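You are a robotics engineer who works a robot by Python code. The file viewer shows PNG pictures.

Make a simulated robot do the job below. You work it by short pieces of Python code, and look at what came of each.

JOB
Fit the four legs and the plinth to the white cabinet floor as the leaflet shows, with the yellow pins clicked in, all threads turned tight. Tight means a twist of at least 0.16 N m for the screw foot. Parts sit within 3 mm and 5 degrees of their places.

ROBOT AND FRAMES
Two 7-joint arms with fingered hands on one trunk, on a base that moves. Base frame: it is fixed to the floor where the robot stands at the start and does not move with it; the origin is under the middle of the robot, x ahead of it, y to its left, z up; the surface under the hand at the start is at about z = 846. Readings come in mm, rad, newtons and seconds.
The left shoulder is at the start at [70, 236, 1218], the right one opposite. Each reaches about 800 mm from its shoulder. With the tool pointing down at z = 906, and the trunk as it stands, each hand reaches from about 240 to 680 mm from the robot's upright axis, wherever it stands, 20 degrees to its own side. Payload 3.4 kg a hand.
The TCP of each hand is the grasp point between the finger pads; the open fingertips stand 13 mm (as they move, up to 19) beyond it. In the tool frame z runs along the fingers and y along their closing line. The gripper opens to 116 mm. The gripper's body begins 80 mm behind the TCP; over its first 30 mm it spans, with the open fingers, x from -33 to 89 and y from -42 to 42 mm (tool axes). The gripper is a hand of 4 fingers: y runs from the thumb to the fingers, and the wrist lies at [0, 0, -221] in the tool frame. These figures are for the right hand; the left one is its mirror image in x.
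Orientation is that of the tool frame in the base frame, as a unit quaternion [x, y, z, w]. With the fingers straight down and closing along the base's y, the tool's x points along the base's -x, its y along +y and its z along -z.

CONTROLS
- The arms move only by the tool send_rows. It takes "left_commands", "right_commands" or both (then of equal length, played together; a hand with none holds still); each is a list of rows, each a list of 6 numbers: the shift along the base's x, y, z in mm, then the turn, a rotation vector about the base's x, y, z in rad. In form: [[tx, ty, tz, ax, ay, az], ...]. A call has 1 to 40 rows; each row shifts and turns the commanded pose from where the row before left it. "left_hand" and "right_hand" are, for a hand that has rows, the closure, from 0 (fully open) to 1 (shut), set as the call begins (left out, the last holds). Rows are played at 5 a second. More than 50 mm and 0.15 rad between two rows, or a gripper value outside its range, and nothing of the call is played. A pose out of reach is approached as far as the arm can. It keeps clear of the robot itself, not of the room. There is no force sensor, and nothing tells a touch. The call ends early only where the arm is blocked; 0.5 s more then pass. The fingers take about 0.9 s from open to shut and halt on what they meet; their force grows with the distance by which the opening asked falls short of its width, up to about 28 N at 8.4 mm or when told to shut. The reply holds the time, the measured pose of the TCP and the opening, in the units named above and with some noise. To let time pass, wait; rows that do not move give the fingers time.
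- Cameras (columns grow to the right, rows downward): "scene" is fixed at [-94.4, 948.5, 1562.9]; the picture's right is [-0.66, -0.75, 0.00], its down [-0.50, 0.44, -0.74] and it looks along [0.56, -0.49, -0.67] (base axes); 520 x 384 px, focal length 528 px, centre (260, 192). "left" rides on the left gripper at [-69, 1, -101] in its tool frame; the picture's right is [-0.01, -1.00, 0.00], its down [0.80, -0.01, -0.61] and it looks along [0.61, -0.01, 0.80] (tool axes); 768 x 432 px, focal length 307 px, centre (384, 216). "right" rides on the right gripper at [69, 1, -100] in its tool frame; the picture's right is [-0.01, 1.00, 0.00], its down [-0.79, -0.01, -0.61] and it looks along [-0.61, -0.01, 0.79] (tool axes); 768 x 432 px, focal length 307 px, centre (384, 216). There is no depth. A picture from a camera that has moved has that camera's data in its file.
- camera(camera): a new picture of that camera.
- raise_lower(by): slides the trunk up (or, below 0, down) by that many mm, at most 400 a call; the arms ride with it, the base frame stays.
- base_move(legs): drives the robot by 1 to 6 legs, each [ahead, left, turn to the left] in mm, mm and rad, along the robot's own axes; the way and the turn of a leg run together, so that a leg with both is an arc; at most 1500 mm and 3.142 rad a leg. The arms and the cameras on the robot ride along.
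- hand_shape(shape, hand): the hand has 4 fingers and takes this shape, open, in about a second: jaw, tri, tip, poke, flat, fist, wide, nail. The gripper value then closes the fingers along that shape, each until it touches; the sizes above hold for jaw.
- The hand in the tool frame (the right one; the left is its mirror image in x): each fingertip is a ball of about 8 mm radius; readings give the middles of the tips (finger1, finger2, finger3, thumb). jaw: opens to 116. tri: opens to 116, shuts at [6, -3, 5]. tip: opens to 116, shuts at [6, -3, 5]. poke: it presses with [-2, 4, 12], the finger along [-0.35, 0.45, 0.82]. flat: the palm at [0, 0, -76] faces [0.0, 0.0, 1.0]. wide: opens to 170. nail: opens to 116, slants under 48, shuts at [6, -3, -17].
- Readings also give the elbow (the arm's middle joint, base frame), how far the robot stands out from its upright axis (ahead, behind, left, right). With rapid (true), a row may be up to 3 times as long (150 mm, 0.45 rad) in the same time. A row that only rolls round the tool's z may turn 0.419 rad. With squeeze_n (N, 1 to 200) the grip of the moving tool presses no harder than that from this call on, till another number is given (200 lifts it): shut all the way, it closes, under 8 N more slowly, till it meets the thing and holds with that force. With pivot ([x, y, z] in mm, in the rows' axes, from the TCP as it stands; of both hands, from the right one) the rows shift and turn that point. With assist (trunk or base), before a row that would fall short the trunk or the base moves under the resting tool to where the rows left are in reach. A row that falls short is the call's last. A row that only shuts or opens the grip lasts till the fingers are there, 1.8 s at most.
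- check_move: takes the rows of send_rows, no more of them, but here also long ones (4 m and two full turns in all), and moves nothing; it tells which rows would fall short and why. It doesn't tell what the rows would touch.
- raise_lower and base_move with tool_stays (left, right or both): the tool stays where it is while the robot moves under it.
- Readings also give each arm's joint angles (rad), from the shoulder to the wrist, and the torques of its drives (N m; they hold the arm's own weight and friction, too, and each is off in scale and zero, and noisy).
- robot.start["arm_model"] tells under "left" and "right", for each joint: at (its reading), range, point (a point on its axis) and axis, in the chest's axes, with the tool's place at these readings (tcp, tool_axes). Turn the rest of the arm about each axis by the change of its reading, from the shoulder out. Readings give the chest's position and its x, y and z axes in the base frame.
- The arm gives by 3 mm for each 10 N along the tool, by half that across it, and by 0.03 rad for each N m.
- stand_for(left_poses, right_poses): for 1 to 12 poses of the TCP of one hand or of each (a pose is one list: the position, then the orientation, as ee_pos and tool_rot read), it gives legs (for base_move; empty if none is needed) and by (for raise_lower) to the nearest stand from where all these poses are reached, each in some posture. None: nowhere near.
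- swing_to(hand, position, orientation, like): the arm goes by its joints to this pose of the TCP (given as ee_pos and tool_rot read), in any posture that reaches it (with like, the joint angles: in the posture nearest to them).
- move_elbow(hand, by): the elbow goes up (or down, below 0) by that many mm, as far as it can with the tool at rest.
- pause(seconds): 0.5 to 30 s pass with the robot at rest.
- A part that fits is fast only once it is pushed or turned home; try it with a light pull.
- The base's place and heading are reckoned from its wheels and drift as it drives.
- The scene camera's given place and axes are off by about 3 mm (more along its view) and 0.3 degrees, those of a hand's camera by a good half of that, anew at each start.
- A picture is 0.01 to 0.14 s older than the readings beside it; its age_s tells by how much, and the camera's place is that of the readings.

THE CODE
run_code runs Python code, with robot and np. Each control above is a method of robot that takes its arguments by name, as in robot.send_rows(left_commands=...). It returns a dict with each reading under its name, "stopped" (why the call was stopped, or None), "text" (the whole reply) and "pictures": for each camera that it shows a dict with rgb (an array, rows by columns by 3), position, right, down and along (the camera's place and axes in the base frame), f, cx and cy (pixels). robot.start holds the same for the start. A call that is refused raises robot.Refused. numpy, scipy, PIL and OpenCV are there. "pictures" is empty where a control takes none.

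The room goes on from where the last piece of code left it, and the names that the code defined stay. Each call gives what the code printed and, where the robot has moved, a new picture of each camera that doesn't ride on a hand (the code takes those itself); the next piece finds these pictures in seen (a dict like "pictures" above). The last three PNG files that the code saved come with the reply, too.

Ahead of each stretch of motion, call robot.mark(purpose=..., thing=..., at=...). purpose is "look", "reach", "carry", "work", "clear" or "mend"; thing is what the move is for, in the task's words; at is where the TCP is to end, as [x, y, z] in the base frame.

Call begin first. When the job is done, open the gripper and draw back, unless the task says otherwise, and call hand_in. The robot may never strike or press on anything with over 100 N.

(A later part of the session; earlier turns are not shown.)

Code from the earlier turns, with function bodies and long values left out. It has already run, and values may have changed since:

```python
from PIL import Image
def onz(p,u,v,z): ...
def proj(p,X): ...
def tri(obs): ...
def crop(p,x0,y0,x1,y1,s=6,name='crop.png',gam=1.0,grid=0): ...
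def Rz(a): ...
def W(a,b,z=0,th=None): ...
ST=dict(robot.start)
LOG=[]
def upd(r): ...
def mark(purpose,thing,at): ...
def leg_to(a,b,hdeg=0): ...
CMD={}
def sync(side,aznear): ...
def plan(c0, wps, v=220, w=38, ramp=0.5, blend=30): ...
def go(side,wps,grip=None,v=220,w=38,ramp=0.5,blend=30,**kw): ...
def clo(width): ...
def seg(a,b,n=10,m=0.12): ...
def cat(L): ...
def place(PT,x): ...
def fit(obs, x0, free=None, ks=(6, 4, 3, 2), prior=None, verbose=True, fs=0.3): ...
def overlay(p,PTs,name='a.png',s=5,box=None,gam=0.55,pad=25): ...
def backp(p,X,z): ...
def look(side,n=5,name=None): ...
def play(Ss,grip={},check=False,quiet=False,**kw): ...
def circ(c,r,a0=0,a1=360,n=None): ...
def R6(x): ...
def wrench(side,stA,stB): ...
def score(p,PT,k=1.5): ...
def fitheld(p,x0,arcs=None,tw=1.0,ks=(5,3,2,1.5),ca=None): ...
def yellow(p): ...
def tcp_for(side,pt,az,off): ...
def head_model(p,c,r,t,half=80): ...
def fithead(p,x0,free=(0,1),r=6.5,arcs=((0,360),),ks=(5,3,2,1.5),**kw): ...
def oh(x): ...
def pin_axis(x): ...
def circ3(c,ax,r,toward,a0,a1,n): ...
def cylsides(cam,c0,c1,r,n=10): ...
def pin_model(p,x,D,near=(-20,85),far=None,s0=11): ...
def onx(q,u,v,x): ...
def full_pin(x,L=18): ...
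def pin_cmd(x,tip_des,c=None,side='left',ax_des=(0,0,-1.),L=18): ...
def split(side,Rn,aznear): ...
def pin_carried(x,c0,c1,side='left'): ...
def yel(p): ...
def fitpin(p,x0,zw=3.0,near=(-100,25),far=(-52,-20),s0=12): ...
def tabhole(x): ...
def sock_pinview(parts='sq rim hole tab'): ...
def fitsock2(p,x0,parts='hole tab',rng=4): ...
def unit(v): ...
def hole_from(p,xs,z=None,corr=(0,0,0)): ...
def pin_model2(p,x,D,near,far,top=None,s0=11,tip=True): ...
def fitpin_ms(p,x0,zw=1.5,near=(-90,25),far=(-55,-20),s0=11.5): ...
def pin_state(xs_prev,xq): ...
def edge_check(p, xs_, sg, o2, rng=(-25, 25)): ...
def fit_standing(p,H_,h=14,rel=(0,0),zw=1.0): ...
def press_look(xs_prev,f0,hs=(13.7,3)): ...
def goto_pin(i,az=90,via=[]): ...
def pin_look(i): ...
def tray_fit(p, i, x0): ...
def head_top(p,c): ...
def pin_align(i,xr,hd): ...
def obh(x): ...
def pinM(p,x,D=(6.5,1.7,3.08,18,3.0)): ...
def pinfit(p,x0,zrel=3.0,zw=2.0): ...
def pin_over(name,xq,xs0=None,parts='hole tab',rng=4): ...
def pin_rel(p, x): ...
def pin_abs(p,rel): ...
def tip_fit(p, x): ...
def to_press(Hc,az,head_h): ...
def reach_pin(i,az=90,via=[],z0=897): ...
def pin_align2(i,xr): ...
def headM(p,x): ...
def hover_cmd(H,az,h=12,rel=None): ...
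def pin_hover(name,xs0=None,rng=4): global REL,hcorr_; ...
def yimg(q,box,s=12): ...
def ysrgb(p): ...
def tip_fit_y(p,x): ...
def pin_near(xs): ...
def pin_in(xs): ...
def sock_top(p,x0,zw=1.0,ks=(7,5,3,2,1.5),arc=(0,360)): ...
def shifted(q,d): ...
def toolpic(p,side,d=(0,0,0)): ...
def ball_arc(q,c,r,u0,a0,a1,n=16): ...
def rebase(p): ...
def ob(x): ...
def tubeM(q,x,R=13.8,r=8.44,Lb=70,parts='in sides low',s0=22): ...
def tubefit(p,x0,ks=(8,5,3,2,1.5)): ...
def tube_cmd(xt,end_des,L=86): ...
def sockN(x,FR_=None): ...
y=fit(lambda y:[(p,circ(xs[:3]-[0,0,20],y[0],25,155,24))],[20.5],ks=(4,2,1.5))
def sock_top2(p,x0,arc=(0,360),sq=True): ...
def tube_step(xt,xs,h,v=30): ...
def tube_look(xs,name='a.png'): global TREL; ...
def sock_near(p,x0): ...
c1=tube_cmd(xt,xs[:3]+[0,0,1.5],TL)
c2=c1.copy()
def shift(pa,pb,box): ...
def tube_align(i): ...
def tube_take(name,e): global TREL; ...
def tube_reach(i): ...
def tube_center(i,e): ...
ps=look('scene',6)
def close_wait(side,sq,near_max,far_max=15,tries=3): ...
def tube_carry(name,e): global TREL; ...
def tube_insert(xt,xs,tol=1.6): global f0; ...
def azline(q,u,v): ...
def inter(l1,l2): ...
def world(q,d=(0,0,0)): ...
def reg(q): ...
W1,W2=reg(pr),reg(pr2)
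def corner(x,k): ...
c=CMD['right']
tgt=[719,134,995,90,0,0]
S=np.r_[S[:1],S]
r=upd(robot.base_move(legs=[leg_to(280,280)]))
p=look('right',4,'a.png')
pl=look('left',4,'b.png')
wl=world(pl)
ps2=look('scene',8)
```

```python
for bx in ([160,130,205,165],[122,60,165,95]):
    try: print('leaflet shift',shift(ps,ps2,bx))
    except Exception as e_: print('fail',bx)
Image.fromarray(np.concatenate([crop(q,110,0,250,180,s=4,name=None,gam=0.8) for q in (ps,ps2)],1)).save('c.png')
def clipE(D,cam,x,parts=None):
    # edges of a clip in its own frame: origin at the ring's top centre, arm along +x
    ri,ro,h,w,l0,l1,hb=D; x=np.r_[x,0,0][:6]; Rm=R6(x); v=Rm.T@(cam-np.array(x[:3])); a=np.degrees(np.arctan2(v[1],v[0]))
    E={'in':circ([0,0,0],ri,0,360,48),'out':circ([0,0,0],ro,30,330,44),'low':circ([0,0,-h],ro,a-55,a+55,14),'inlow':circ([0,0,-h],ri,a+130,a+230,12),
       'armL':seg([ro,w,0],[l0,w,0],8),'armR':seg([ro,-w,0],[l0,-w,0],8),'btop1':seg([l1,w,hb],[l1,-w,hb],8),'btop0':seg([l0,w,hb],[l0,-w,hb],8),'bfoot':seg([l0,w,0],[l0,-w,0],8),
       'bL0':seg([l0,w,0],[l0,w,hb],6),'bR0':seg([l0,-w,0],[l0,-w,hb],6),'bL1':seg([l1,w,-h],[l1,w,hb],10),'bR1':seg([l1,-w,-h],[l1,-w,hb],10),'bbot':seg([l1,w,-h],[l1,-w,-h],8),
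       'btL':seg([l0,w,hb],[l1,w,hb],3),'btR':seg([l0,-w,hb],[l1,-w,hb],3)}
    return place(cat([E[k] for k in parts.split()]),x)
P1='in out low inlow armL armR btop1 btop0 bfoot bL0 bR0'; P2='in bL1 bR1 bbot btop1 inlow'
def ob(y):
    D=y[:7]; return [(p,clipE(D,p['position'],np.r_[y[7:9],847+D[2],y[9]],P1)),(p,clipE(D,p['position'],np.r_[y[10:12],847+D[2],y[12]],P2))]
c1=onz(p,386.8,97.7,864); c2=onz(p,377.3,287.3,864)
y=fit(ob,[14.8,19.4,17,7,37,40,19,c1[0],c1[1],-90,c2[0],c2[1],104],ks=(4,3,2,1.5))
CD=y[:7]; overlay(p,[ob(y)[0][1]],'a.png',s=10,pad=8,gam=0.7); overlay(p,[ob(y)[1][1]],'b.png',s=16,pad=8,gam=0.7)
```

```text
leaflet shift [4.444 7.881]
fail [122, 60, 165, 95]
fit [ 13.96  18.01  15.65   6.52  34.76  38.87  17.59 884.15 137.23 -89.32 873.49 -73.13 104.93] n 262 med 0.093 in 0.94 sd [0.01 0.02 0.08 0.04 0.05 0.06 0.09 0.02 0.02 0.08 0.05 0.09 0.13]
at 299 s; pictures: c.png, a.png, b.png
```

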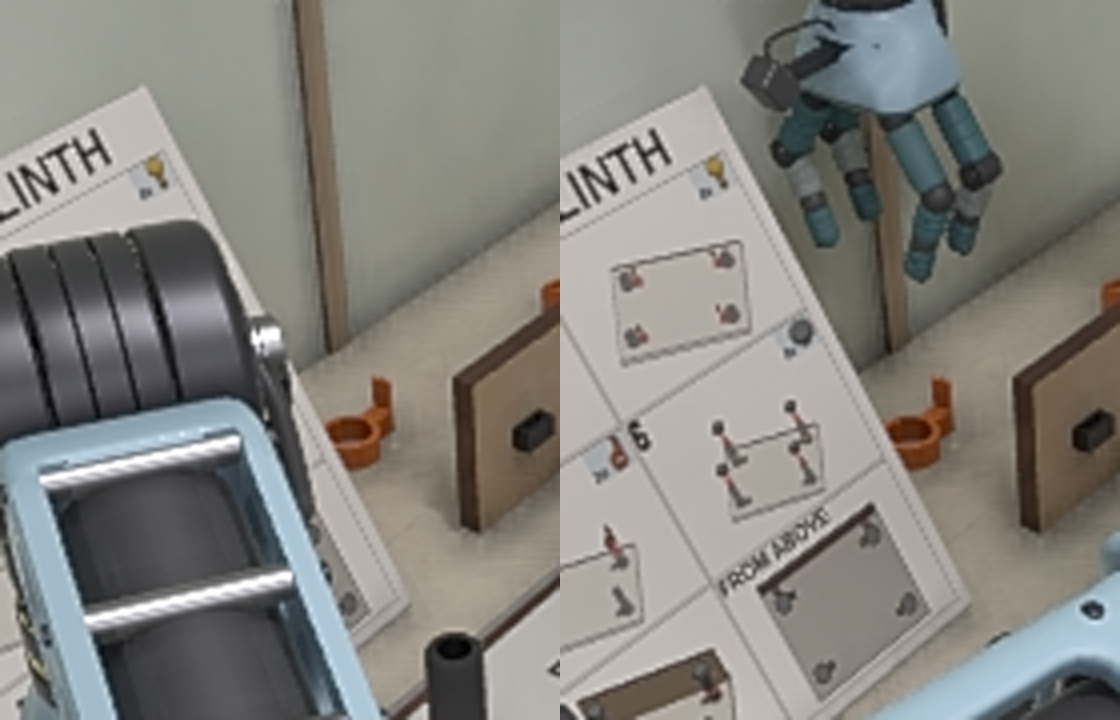

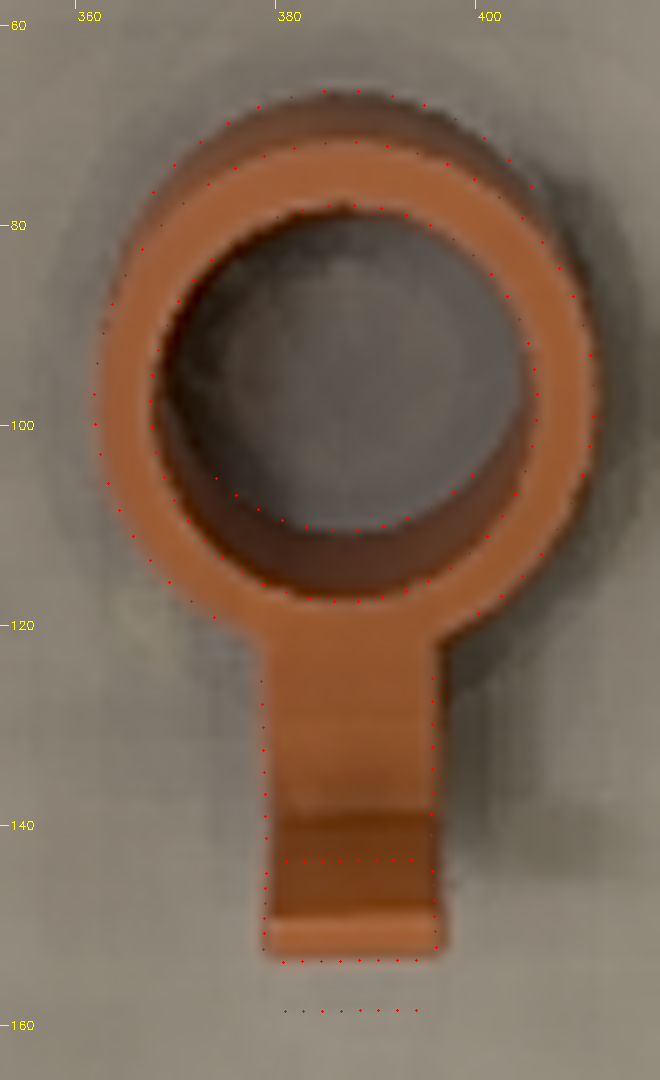

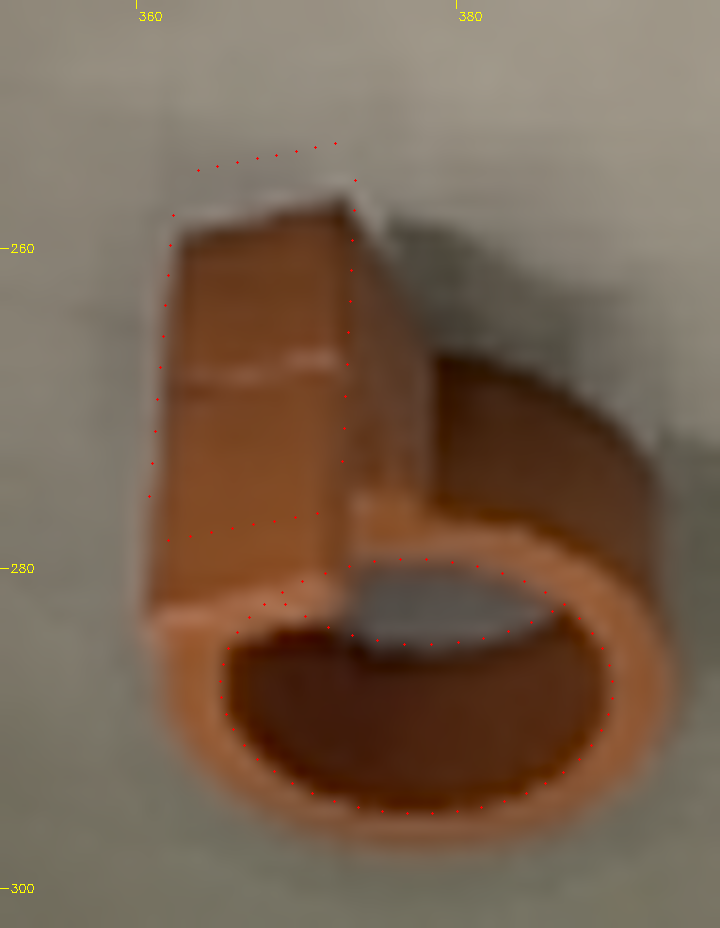

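```python
y0=y.copy(); y0[4:7]=[30.5,34,19.5]
y=fit(ob,y0,ks=(3,2,1.5,1.2)); CD=y[:7]
overlay(p,[ob(y)[0][1]],'a.png',s=10,pad=8,gam=0.7); overlay(p,[ob(y)[1][1]],'b.png',s=16,pad=8,gam=0.7)
print(tri([(world(p),*proj(p,np.r_[y[7:9],847+y[2]])),(W2,416.2,237.3)]))
```

```text
fit [ 13.96  18.04  15.39   6.45  30.61  34.17  18.79 884.15 137.17 -88.88 873.46 -73.42 108.44] n 263 med 0.08 in 0.95 sd [0.01 0.02 0.06 0.02 0.03 0.04 0.05 0.01 0.02 0.06 0.04 0.07 0.11]
(array([883.557, 134.852, 858.296]), [array([0.06, 0.14]), array([ 0.06, -0.03])])
at 299 s; pictures: a.png, b.png
```

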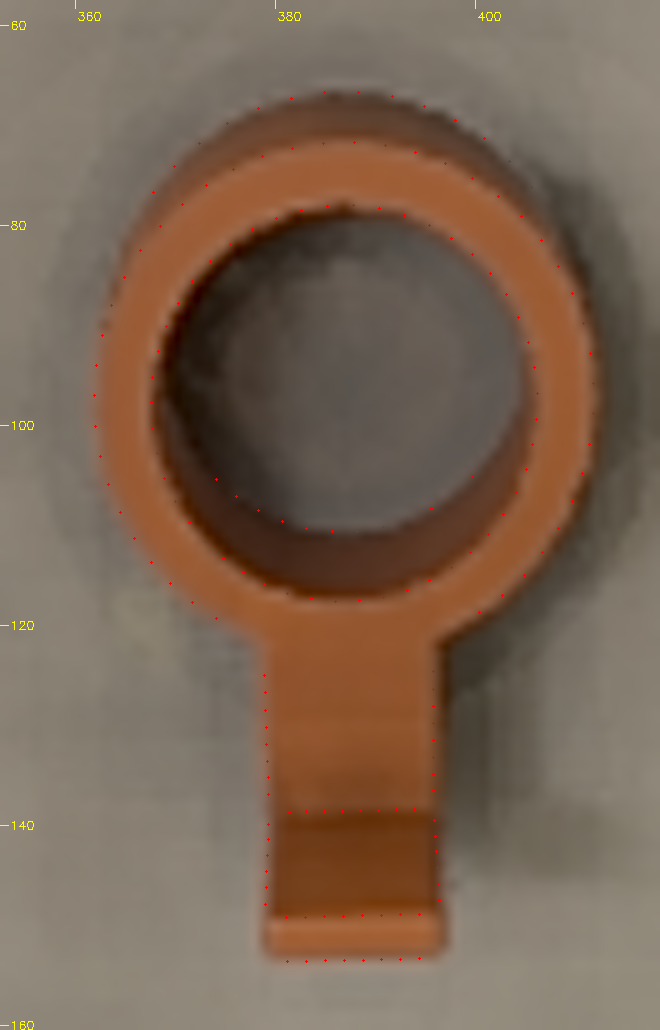

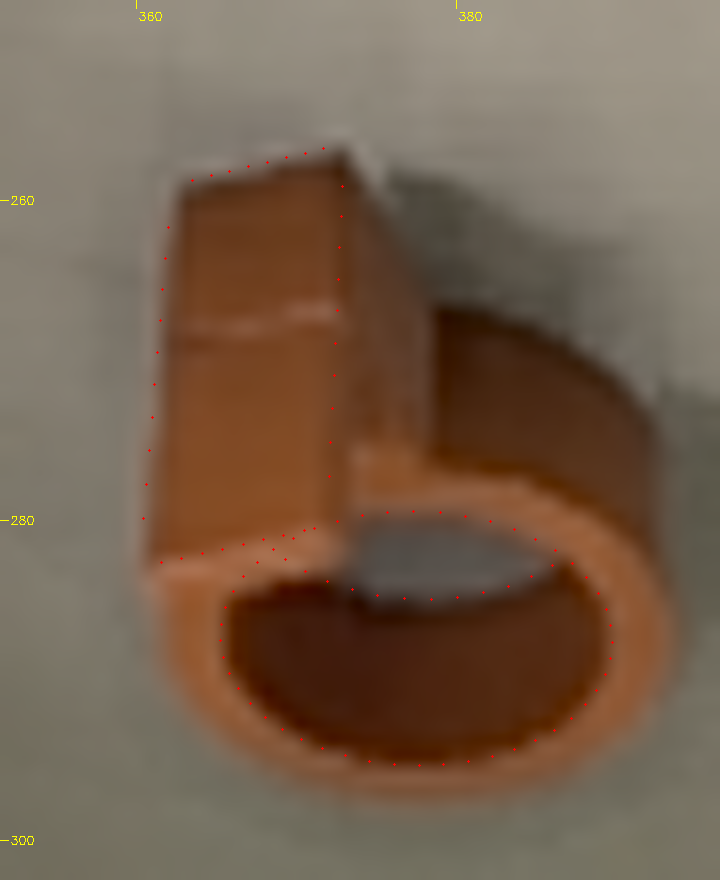

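```python
p_hi=p; yhi=y.copy()
CD=np.array(CD)*1.02
RG=np.array([13.,0,0.2])   # ring's top centre in the tool frame when gripped
def clip_cmd_grip(xc,az,rg,dz=0): return np.r_[tcp_for('right',np.array(xc[:3])+[0,0,dz],az,rg),az,0,0]
x1=np.r_[backp(p,np.r_[y[7:9],862.4],858.6),y[9]]
t=clip_cmd_grip(x1,x1[3]+180,RG,26); print(t)
c=CMD['right']
wps=[dict(c=[t[0],t[1],c[2]-25,*t[3:]],r=20),dict(c=t)]
S=plan(c,wps,v=130,ramp=0.45); r=play({'right':S},check=True); assert 'every row is in reach' in r['text']
play({'right':S})
p=look('right',4,'c.png')
def ob(x): return [(q,clipE(CD*x[4],q['position'],np.r_[x[:3]-q['off'],x[3]],P1)) for q in (p_hi,p)]
xx=fit(lambda x:[(p,clipE(CD,p['position'],x,'in'))],x1,free=[0,1,2],ks=(8,5,3,2),verbose=False)
xx=fit(lambda x:[(p,clipE(CD,p['position'],x,P1))],xx,ks=(3,2,1.5))
x=fit(ob,np.r_[xx[:3]+p['off'],xx[3],1.0],ks=(4,2,1.5)); print(CD*x[4])
overlay(p,[clipE(CD,p['position'],xx,P1)],'a.png',s=6,pad=15,gam=0.7)
```

```text
[884.41  123.024 884.8    91.119   0.      0.   ]
7 rows: every row is in reach
right fingertips at the last pose, as now bent (base frame): [[854.0, 358.0, 882.0], [864.0, 322.0, 881.0], [800.0, 304.0, 881.0], [791.0, 341.0, 882.0]]
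right cmd [884.41 123.02 884.8   91.12   0.     0.  ] meas-cmd [-1.7 -1.2  0.9] rot [ 0.16 -0.02  0.16] grip 50.7 t 301.5
   q [1.367, 0.344, -1.578, 0.902, 1.464, -1.388, 0.552] tau [16.47, -0.31, 5.49, 0.32, -0.07, 0.22, -0.16]
pic 143 right off [-2.1 -1.8  0.8] rot [ 0.18 -0.06  0.05]
fit [884.16 135.8  861.36 -88.73] n 35 med 0.41 in 0.66 sd [0.21 0.51 0.89 0.55]
fit [883.46 140.07 875.29 -88.83   0.93] n 211 med 0.096 in 0.86 sd [0.01 0.04 0.13 0.06 0.  ]
[13.228 17.087 14.583  6.115 28.995 32.369 17.799]
at 301 s; pictures: scene, c.png, a.png
```

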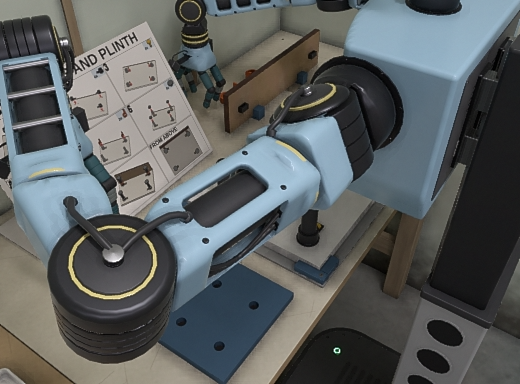

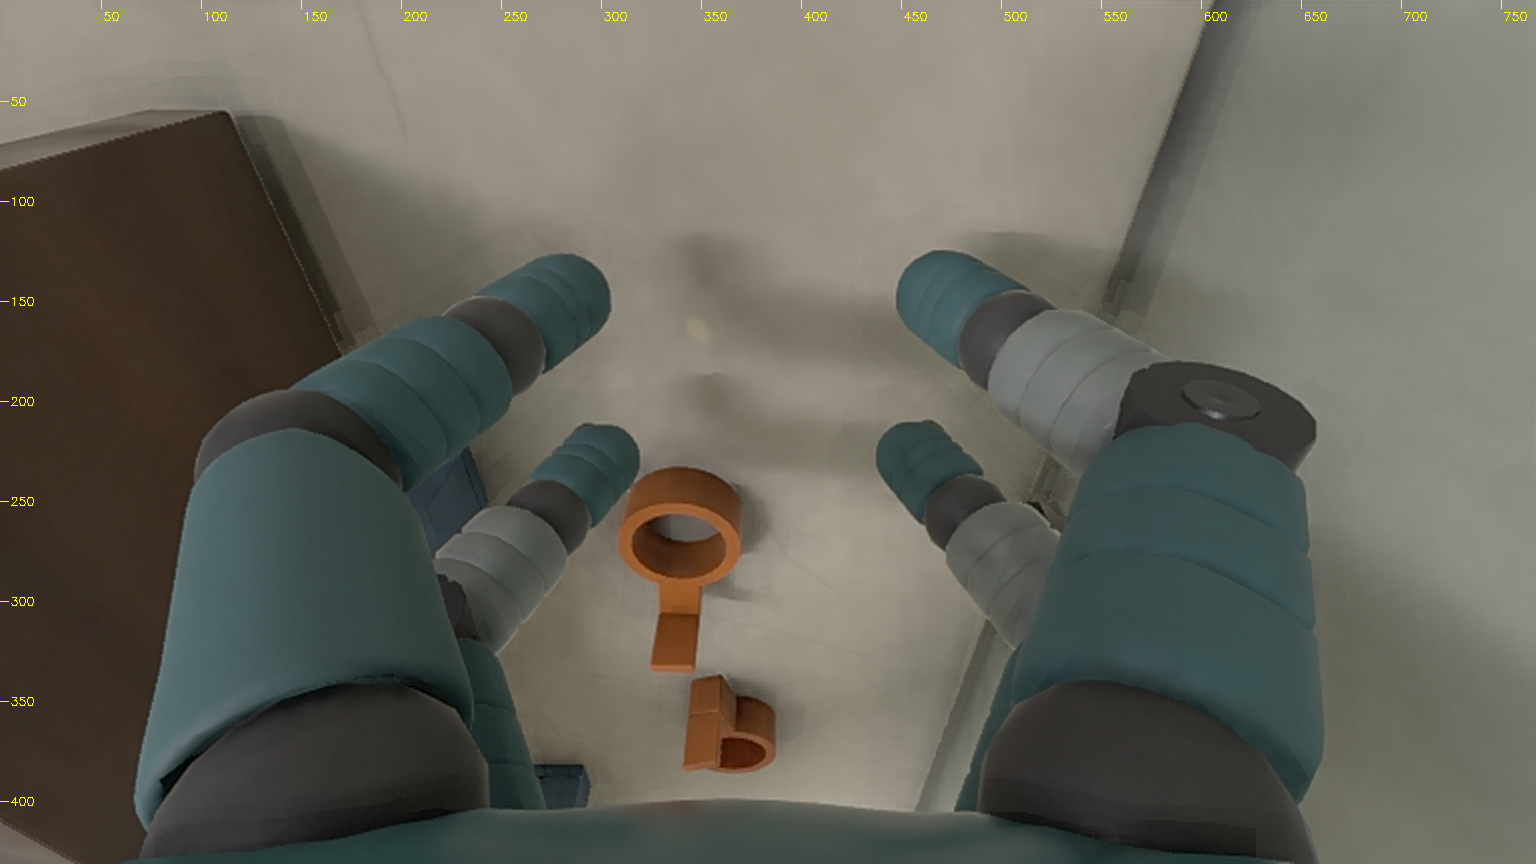

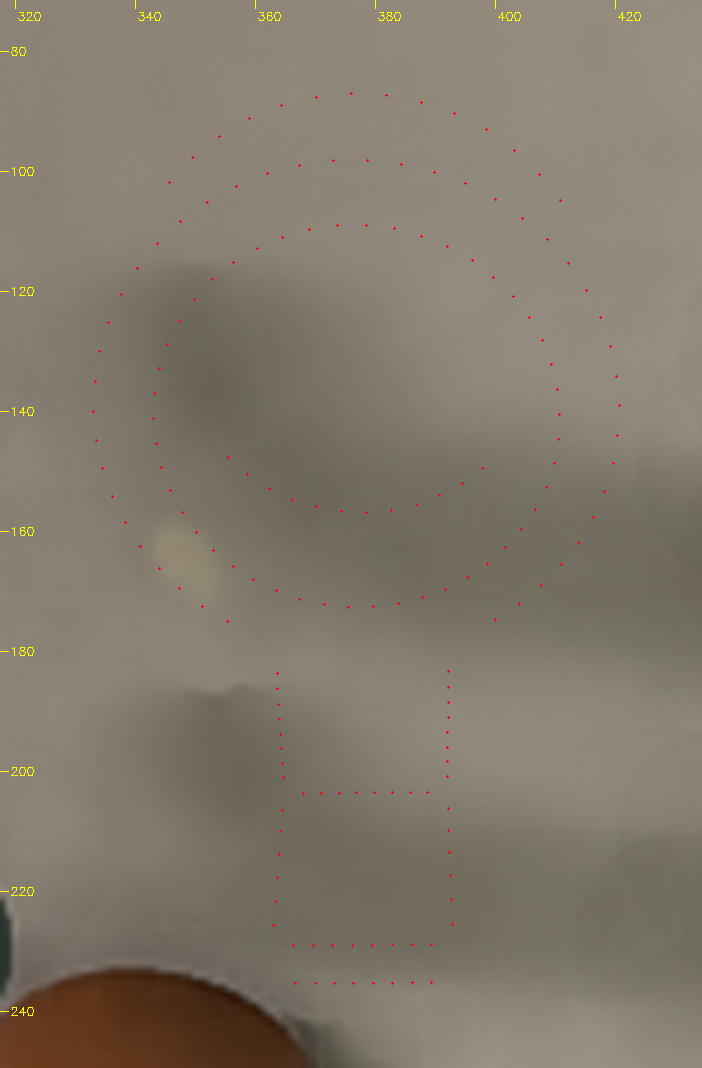

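```python
print('ring1 now',onz(p,340,270.3,859),'ring2',onz(p,368,376,859),'spot',onz(p,348,165,843),onz(p_hi,365,119,843),'plinth corner',onz(p,113,56,843),onz(p_hi,238,53,843))
ps3=look('scene',8)
Image.fromarray(np.concatenate([crop(q,160,30,280,150,s=6,name=None,gam=0.7) for q in (ps2,ps3)],1)).save('c.png')
print(np.round(S,1)); print(LOG[-1]['text'][-900:]); print(ST['chest position'])
```

```text
ring1 now [862.409  54.994 859.   ] ring2 [876.493 -73.973 859.   ] spot [869.127 115.543 843.   ] [866.286 115.13  843.   ] plinth corner [775.685 164.362 843.   ] [776.509 164.032 843.   ]
[[879.9 138.3 992.3  90.1  -0.2   0.4]
 [880.7 135.8 988.1  90.3  -0.2   0.4]
 [882.8 128.6 975.   90.8  -0.1   0.2]
 [884.4 123.2 952.5  91.1  -0.    0. ]
 [884.4 123.  928.2  91.1   0.    0. ]
 [884.4 123.  904.9  91.1   0.    0. ]
 [884.4 123.  889.8  91.1   0.    0. ]
 [884.4 123.  884.8  91.1   0.    0. ]]
.1, 5.0]]
left_joint angles: [1.141, 1.548, -0.89, 2.129, -1.447, 1.789, 0.604]
left_joint torques: [6.37, 2.75, 5.14, -0.83, -0.02, 0.03, 0.02]
left_elbow: [179.1, 861.5, 1223.8]
right_ee_pos: [827.0, 331.7, 885.7]
right_tool_rot: [0.607, 0.795, 0.001, -0.001]
right_grip_width: 50.7
right_shape: jaw
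right_fingertips: [[18.8, 32.5, 4.1], [-19.2, 32.8, 5.3], [-18.4, -33.2, 5.1], [18.8, -33.0, 3.4]]
right_joint angles: [1.367, 0.344, -1.578, 0.902, 1.464, -1.388, 0.552]
right_joint torques: [16.47, -0.31, 5.49, 0.32, -0.07, 0.22, -0.16]
right_elbow: [599.1, 130.3, 1167.3]
right joints allow a turn about the tool's z of: [2.443, -3.491]
trunk travel left (down, up): [-727.0, 213.0]
robot x, y, heading: [206.4, 344.2, 0.249]
stands out: [667.0, 263.0, 574.0, 364.0]
chest position: [207.3, 344.0, 1221.1]
chest axes: [[0.9694, 0.2454, -0.0027], [-0.2454, 0.9694, -0.001], [0.0024, 0.0016, 1.0]]
[207.3, 344.0, 1221.1]
at 301 s; pictures: c.png
```

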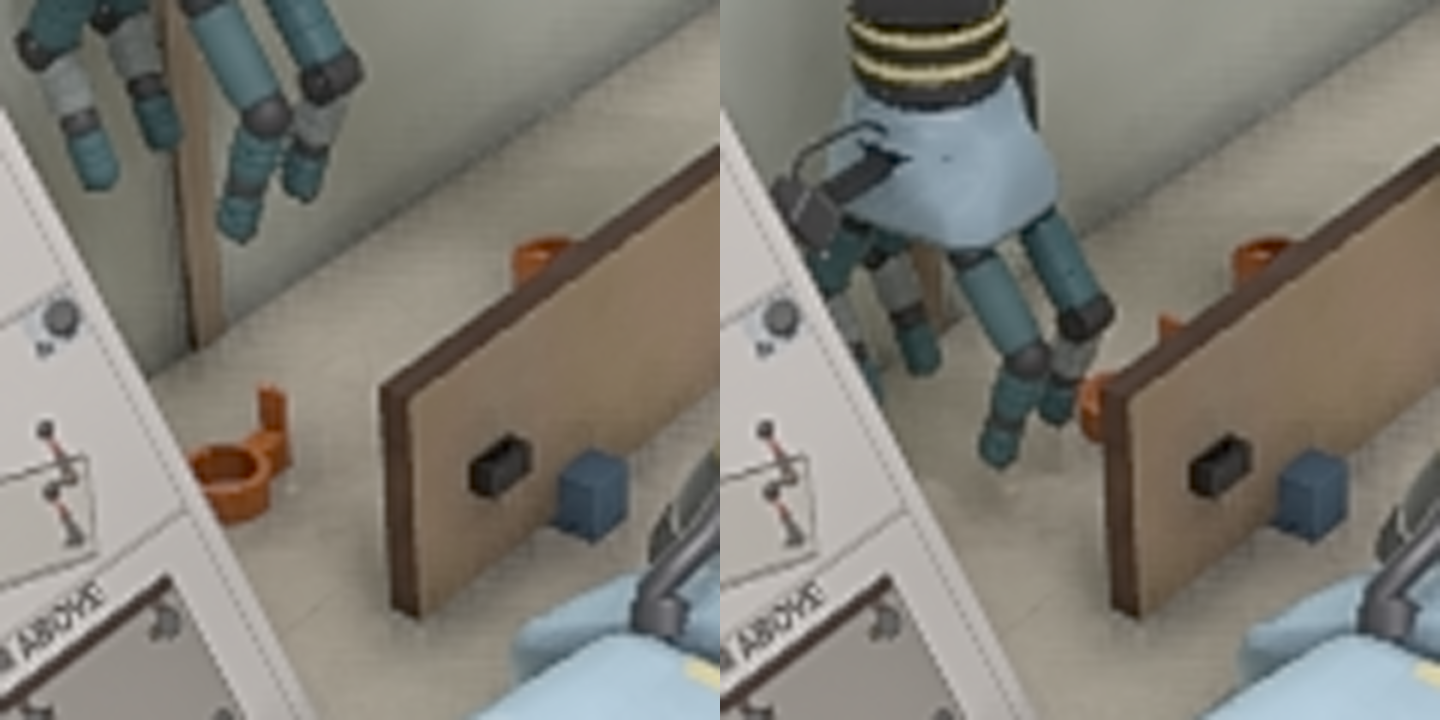

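```python
p_a=p
xx=fit(lambda x:[(p,clipE(CD,p['position'],x,'in'))],np.r_[onz(p,340,270.3,859),-90],free=[0,1,2],ks=(5,3,2),verbose=False)
best=None
for yw in (-100,-95,-90,-85):
    x=fit(lambda x:[(p,clipE(CD,p['position'],x,P1))],np.r_[xx[:3],yw],ks=(4,3,2,1.5),verbose=False); s=score(p,clipE(CD,p['position'],x,P1))
    if best is None or s>best[0]: best=(s,x)
print(best); xa=best[1]; overlay(p,[clipE(CD,p['position'],xa,P1)],'b.png',s=7,pad=15,gam=0.7)
t=clip_cmd_grip(xa,xa[3]+180,RG,0); t[2]=882; print(t)
if best[0]>0.75:
    mark('reach','orange clip',W(t[0],t[1],861))
    c=CMD['right']; go('right',[dict(c=[(c[0]+t[0])/2,(c[1]+t[1])/2,897,*((c[3:]+t[3:])/2)],r=30),dict(c=t)],v=110,ramp=0.4,grip=clo(48))
    p=look('right',4,'c.png')
    xb=fit(lambda x:[(p,clipE(CD,p['position'],x,'in'))],xa,free=[0,1,2],ks=(8,5,3,2),verbose=False)
    xb=fit(lambda x:[(p,clipE(CD,p['position'],x,P1))],xb,ks=(3,2,1.5))
    def ob(x): return [(q,clipE(CD*x[4],q['position'],np.r_[x[:3]-q['off'],x[3]],P1)) for q in (p_a,p)]
    x=fit(ob,np.r_[xb[:3]+p['off'],xb[3],1.0],ks=(4,2,1.5)); print(CD*x[4])
    overlay(p,[clipE(CD,p['position'],xb,P1)],'a.png',s=6,pad=15,gam=0.7)
```

```text
(np.float64(0.9176470588235294), array([861.455,  51.113, 857.974, -94.176]))
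[860.508  38.148 882.     85.824   0.      0.   ]
right cmd [860.51  38.15 882.    85.82   0.     0.  ] meas-cmd [-0.2 -2.1  2.5] rot [ 0.02 -0.41 -0.01] grip 47.8 t 303.6
   q [1.363, 0.632, -1.595, 1.147, 1.473, -1.36, 0.606] tau [15.69, 0.73, 6.05, 0.4, -0.01, 0.14, -0.1]
pic 145 right off [-1.5 -2.6  2.4] rot [ 0.04 -0.4  -0.1 ]
fit [860.89  50.79 856.65 -95.07] n 169 med 0.129 in 0.91 sd [0.01 0.03 0.05 0.07]
fit [859.25  47.39 857.18 -94.72   1.02] n 338 med 0.192 in 0.91 sd [0.02 0.04 0.06 0.1  0.  ]
[14.462 18.682 15.944  6.685 31.701 35.39  19.46 ]
at 304 s; pictures: scene, b.png, c.png, a.png
```

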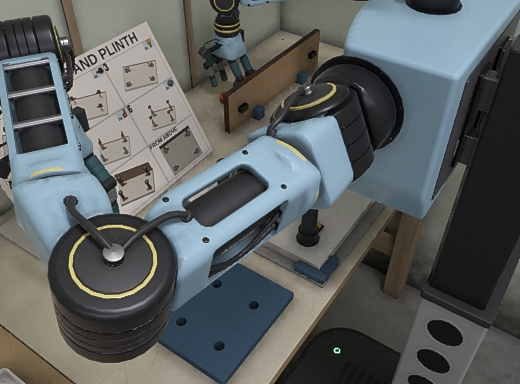

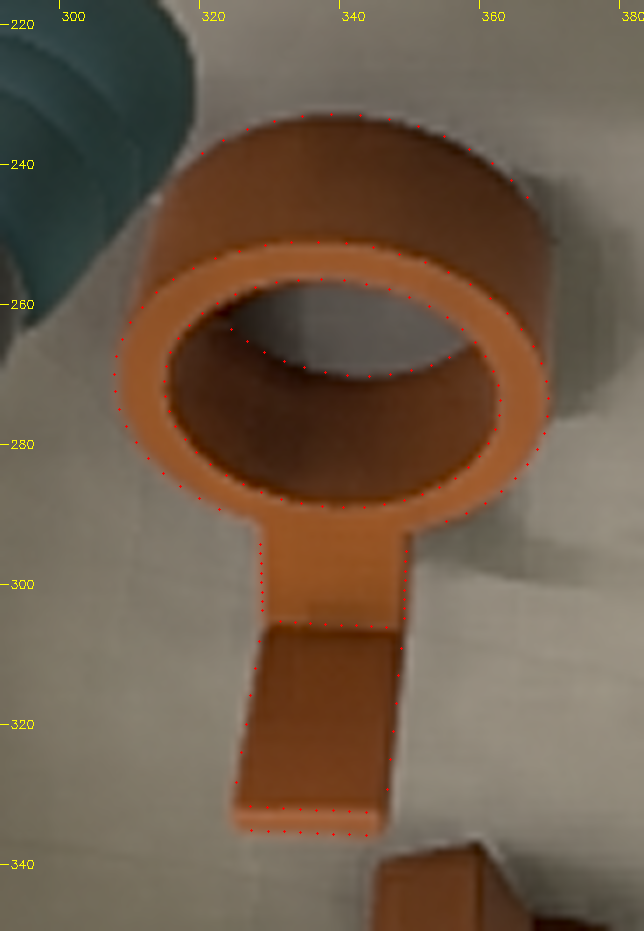

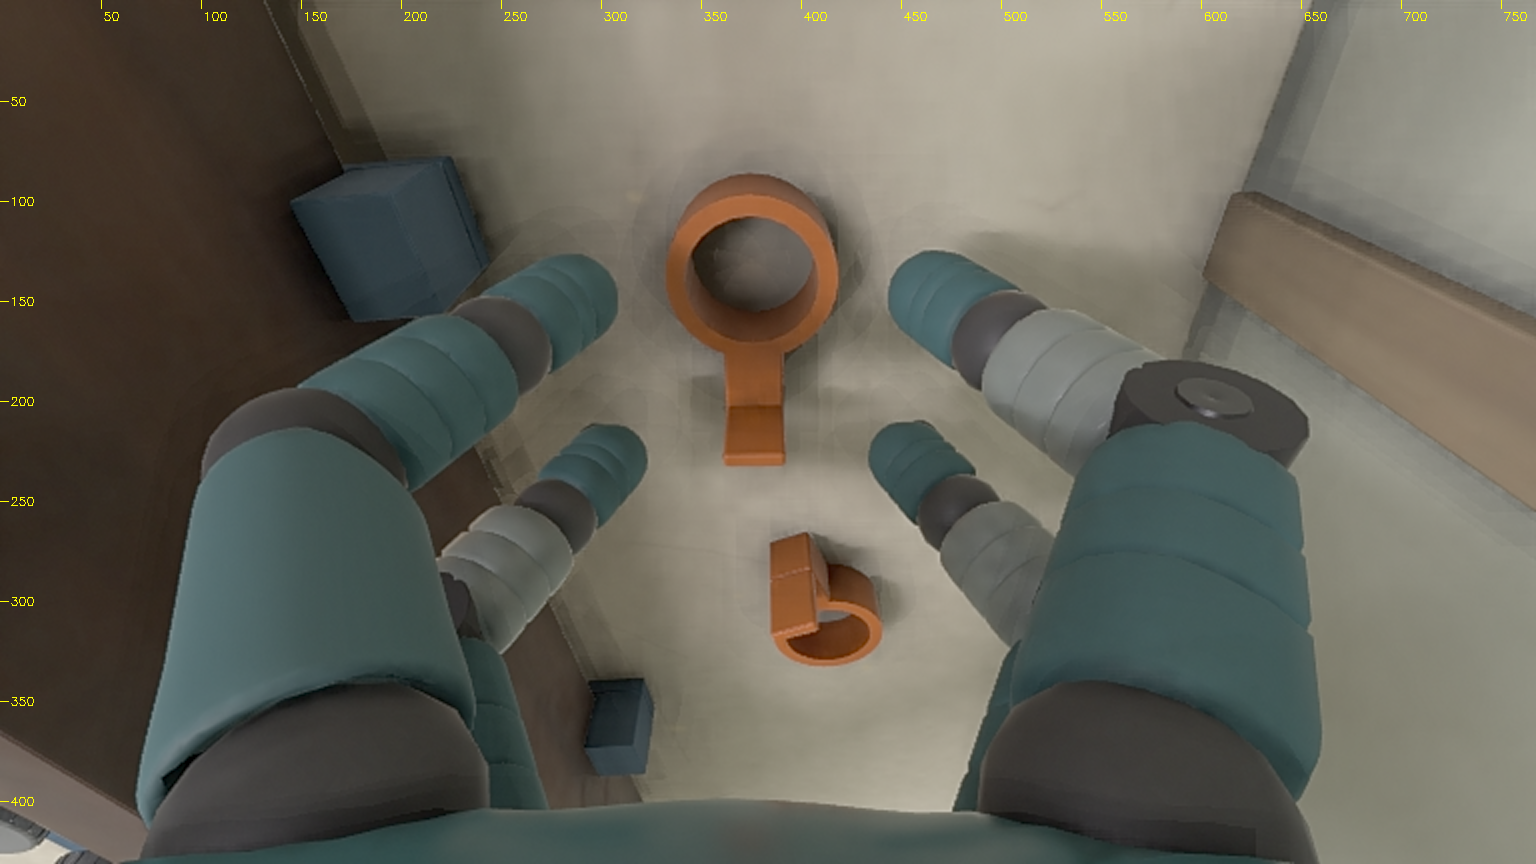

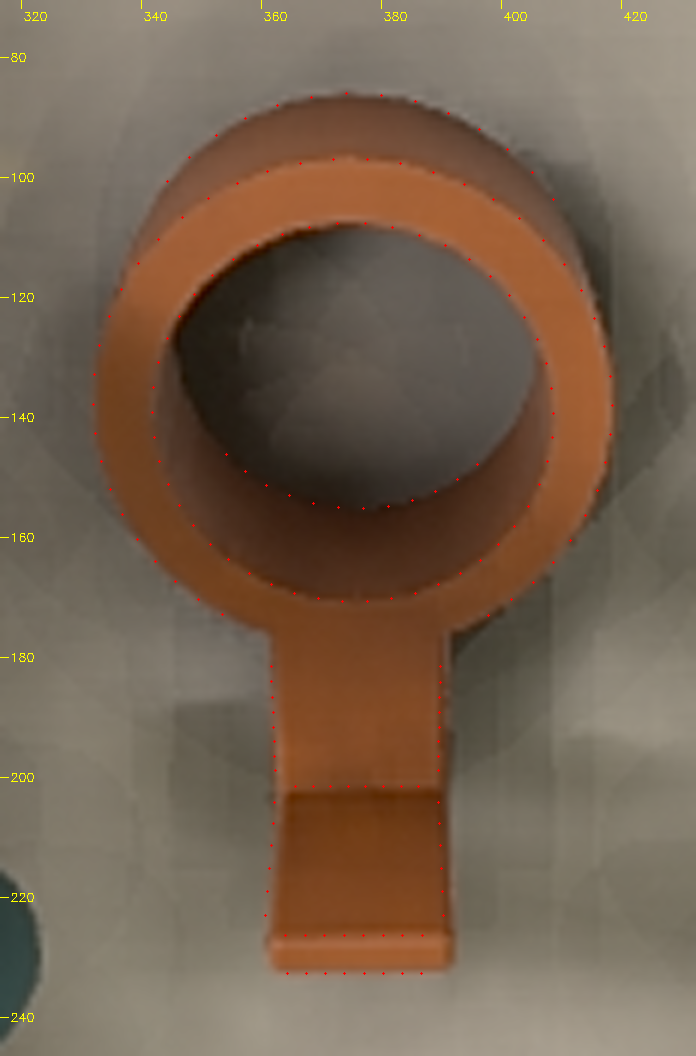

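```python
CD=CD*1.01
xb=fit(lambda x:[(p,clipE(CD,p['position'],x,P1))],xb-[0,0.5,1.2,0],ks=(3,2,1.5))
t=clip_cmd_grip(xb,xb[3]+180,RG+[0,0.8,0],0); t[2]=xb[2]+0.6; print(t)
go('right',[t],v=60,ramp=0.3,grip=clo(45))
f0=LOG[-2]; print(wrench('right',f0,LOG[-1]))
p=look('right',4,'c.png')
def clipfit(p,x0,parts=P1,ks=(4,3,2,1.5)):
    x=fit(lambda x:[(p,clipE(CD,p['position'],x,'in'))],x0,free=[0,1,2],ks=(7,5,3),verbose=False)
    x=fit(lambda x:[(p,clipE(CD,p['position'],x,parts))],x,ks=ks)
    print('in tool',np.round(p['Rt'].T@(x[:3]-p['cmd'][:3]),2),'yaw rel',round(x[3]-p['cmd'][3],2)); return x
xc=clipfit(p,xb); overlay(p,[clipE(CD,p['position'],xc,P1)],'a.png',s=6,pad=35,gam=0.7)
```

```text
fit [860.82  50.25 855.41 -95.07] n 169 med 0.129 in 0.91 sd [0.01 0.03 0.06 0.07]
[858.875  37.374 856.011  84.929   0.      0.   ]
right cmd [858.88  37.37 856.01  84.93   0.     0.  ] meas-cmd [-1.1 -1.5  2.1] rot [-0.12 -0.23 -0.01] grip 45.3 t 305.1
   q [1.314, 0.611, -1.599, 1.112, 1.456, -1.314, 0.609] tau [15.06, 0.11, 5.75, 0.64, 0.1, 0.16, -0.11]
[-0.13   0.704 -1.224]
pic 146 right off [-2.4 -1.5  2.4] rot [-0.01 -0.17 -0.04]
fit [861.89  49.75 855.74 -94.94] n 169 med 0.161 in 0.92 sd [0.02 0.03 0.05 0.07]
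in tool [12.6   1.9   0.28] yaw rel -179.87
at 305 s; pictures: scene, c.png, a.png
```

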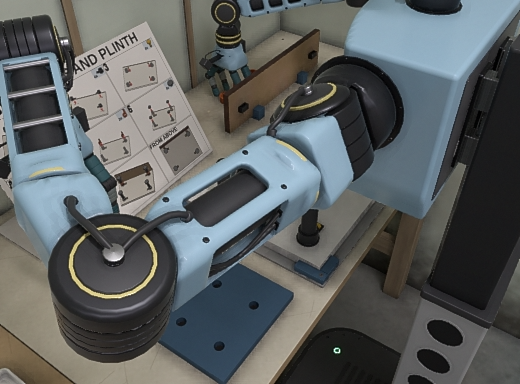

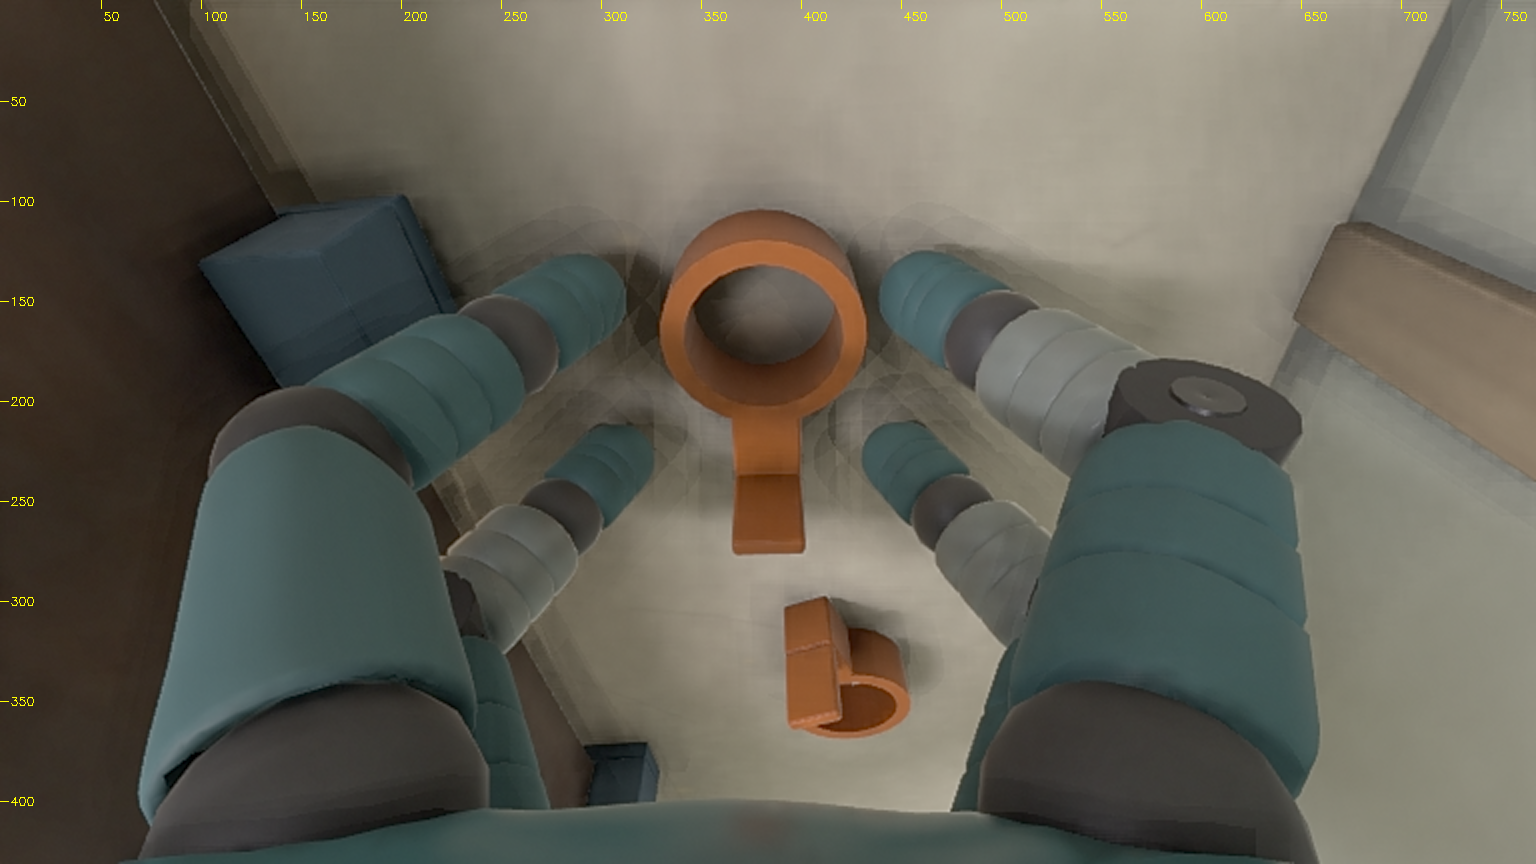

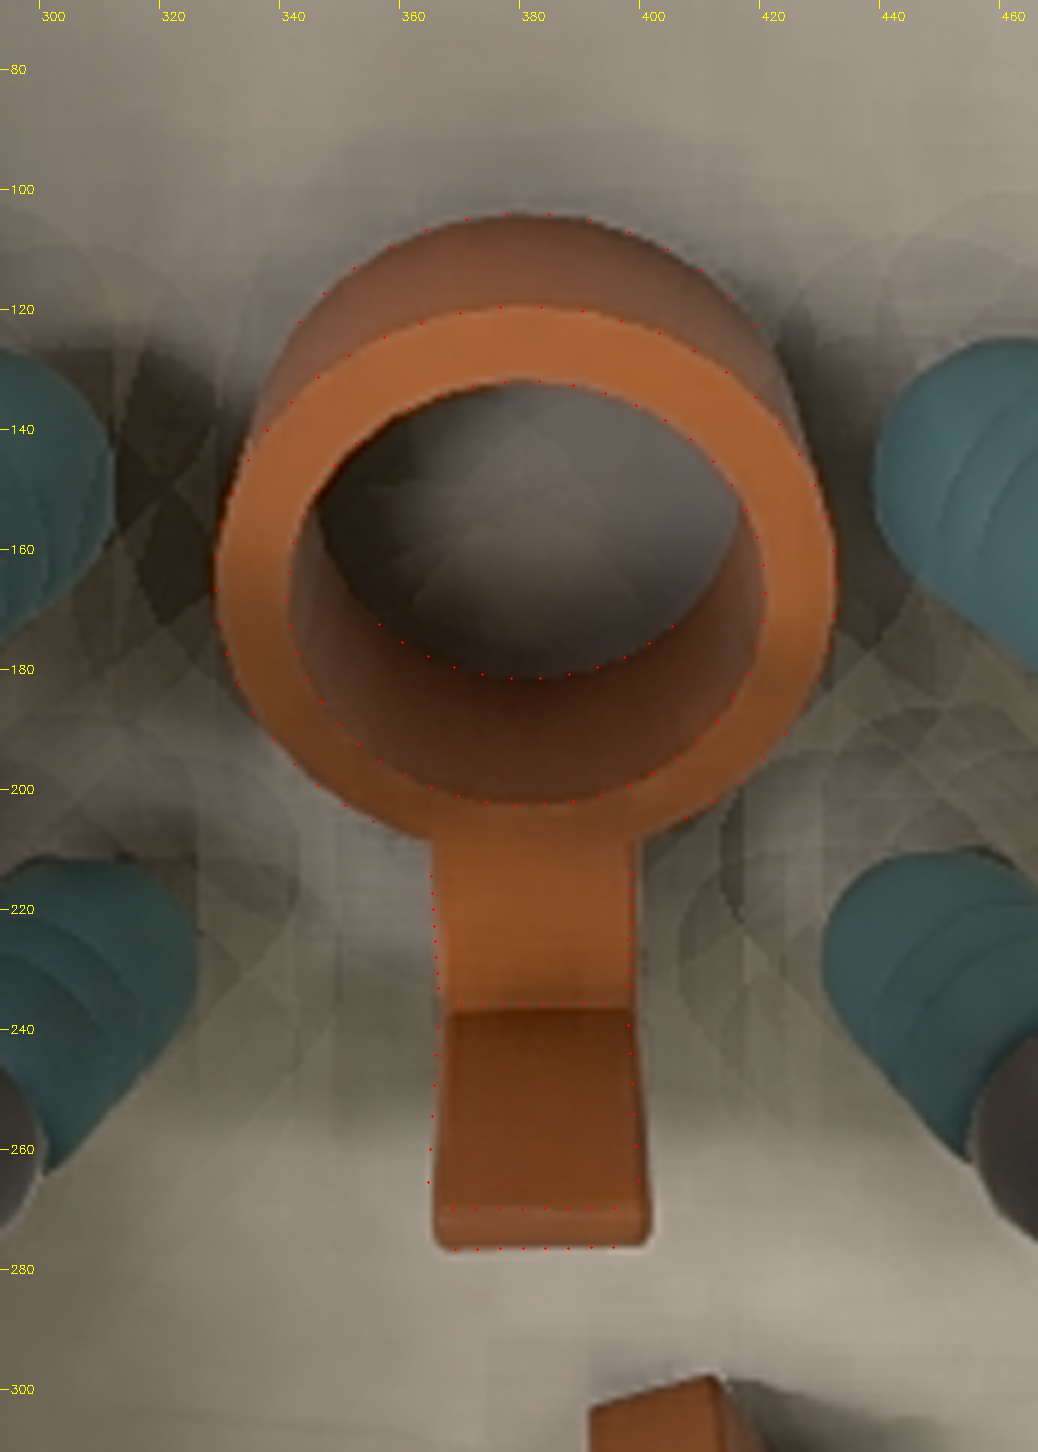

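```python
ok=close_wait('right',10,50,27); print(ok,ST['right_fingertips'])
p=look('right',4,'c.png')
P3='in out low inlow btop1 btop0 bfoot'
xc=clipfit(p,np.r_[xc[:4],0,0],P3); overlay(p,[clipE(CD,p['position'],xc,P1)],'a.png',s=6,pad=35,gam=0.7)
```

```text
t 306.6 near 48.5 far 27.4
t 307.1 near 45.7 far 24.4
True [[18.7, 23.8, 4.5], [-18.1, 12.4, 4.2], [-19.4, -12.0, 3.9], [19.4, -21.9, 4.6]]
pic 147 right off [-2.1 -1.5  2.3] rot [-0.01 -0.17 -0.04]
fit [860.48  48.88 856.25 -94.93  -0.31   0.08] n 139 med 0.164 in 0.88 sd [0.02 0.05 0.09 0.9  0.16 0.19]
in tool [11.6   0.57 -0.24] yaw rel -179.86
at 307 s; pictures: scene, c.png, a.png
```

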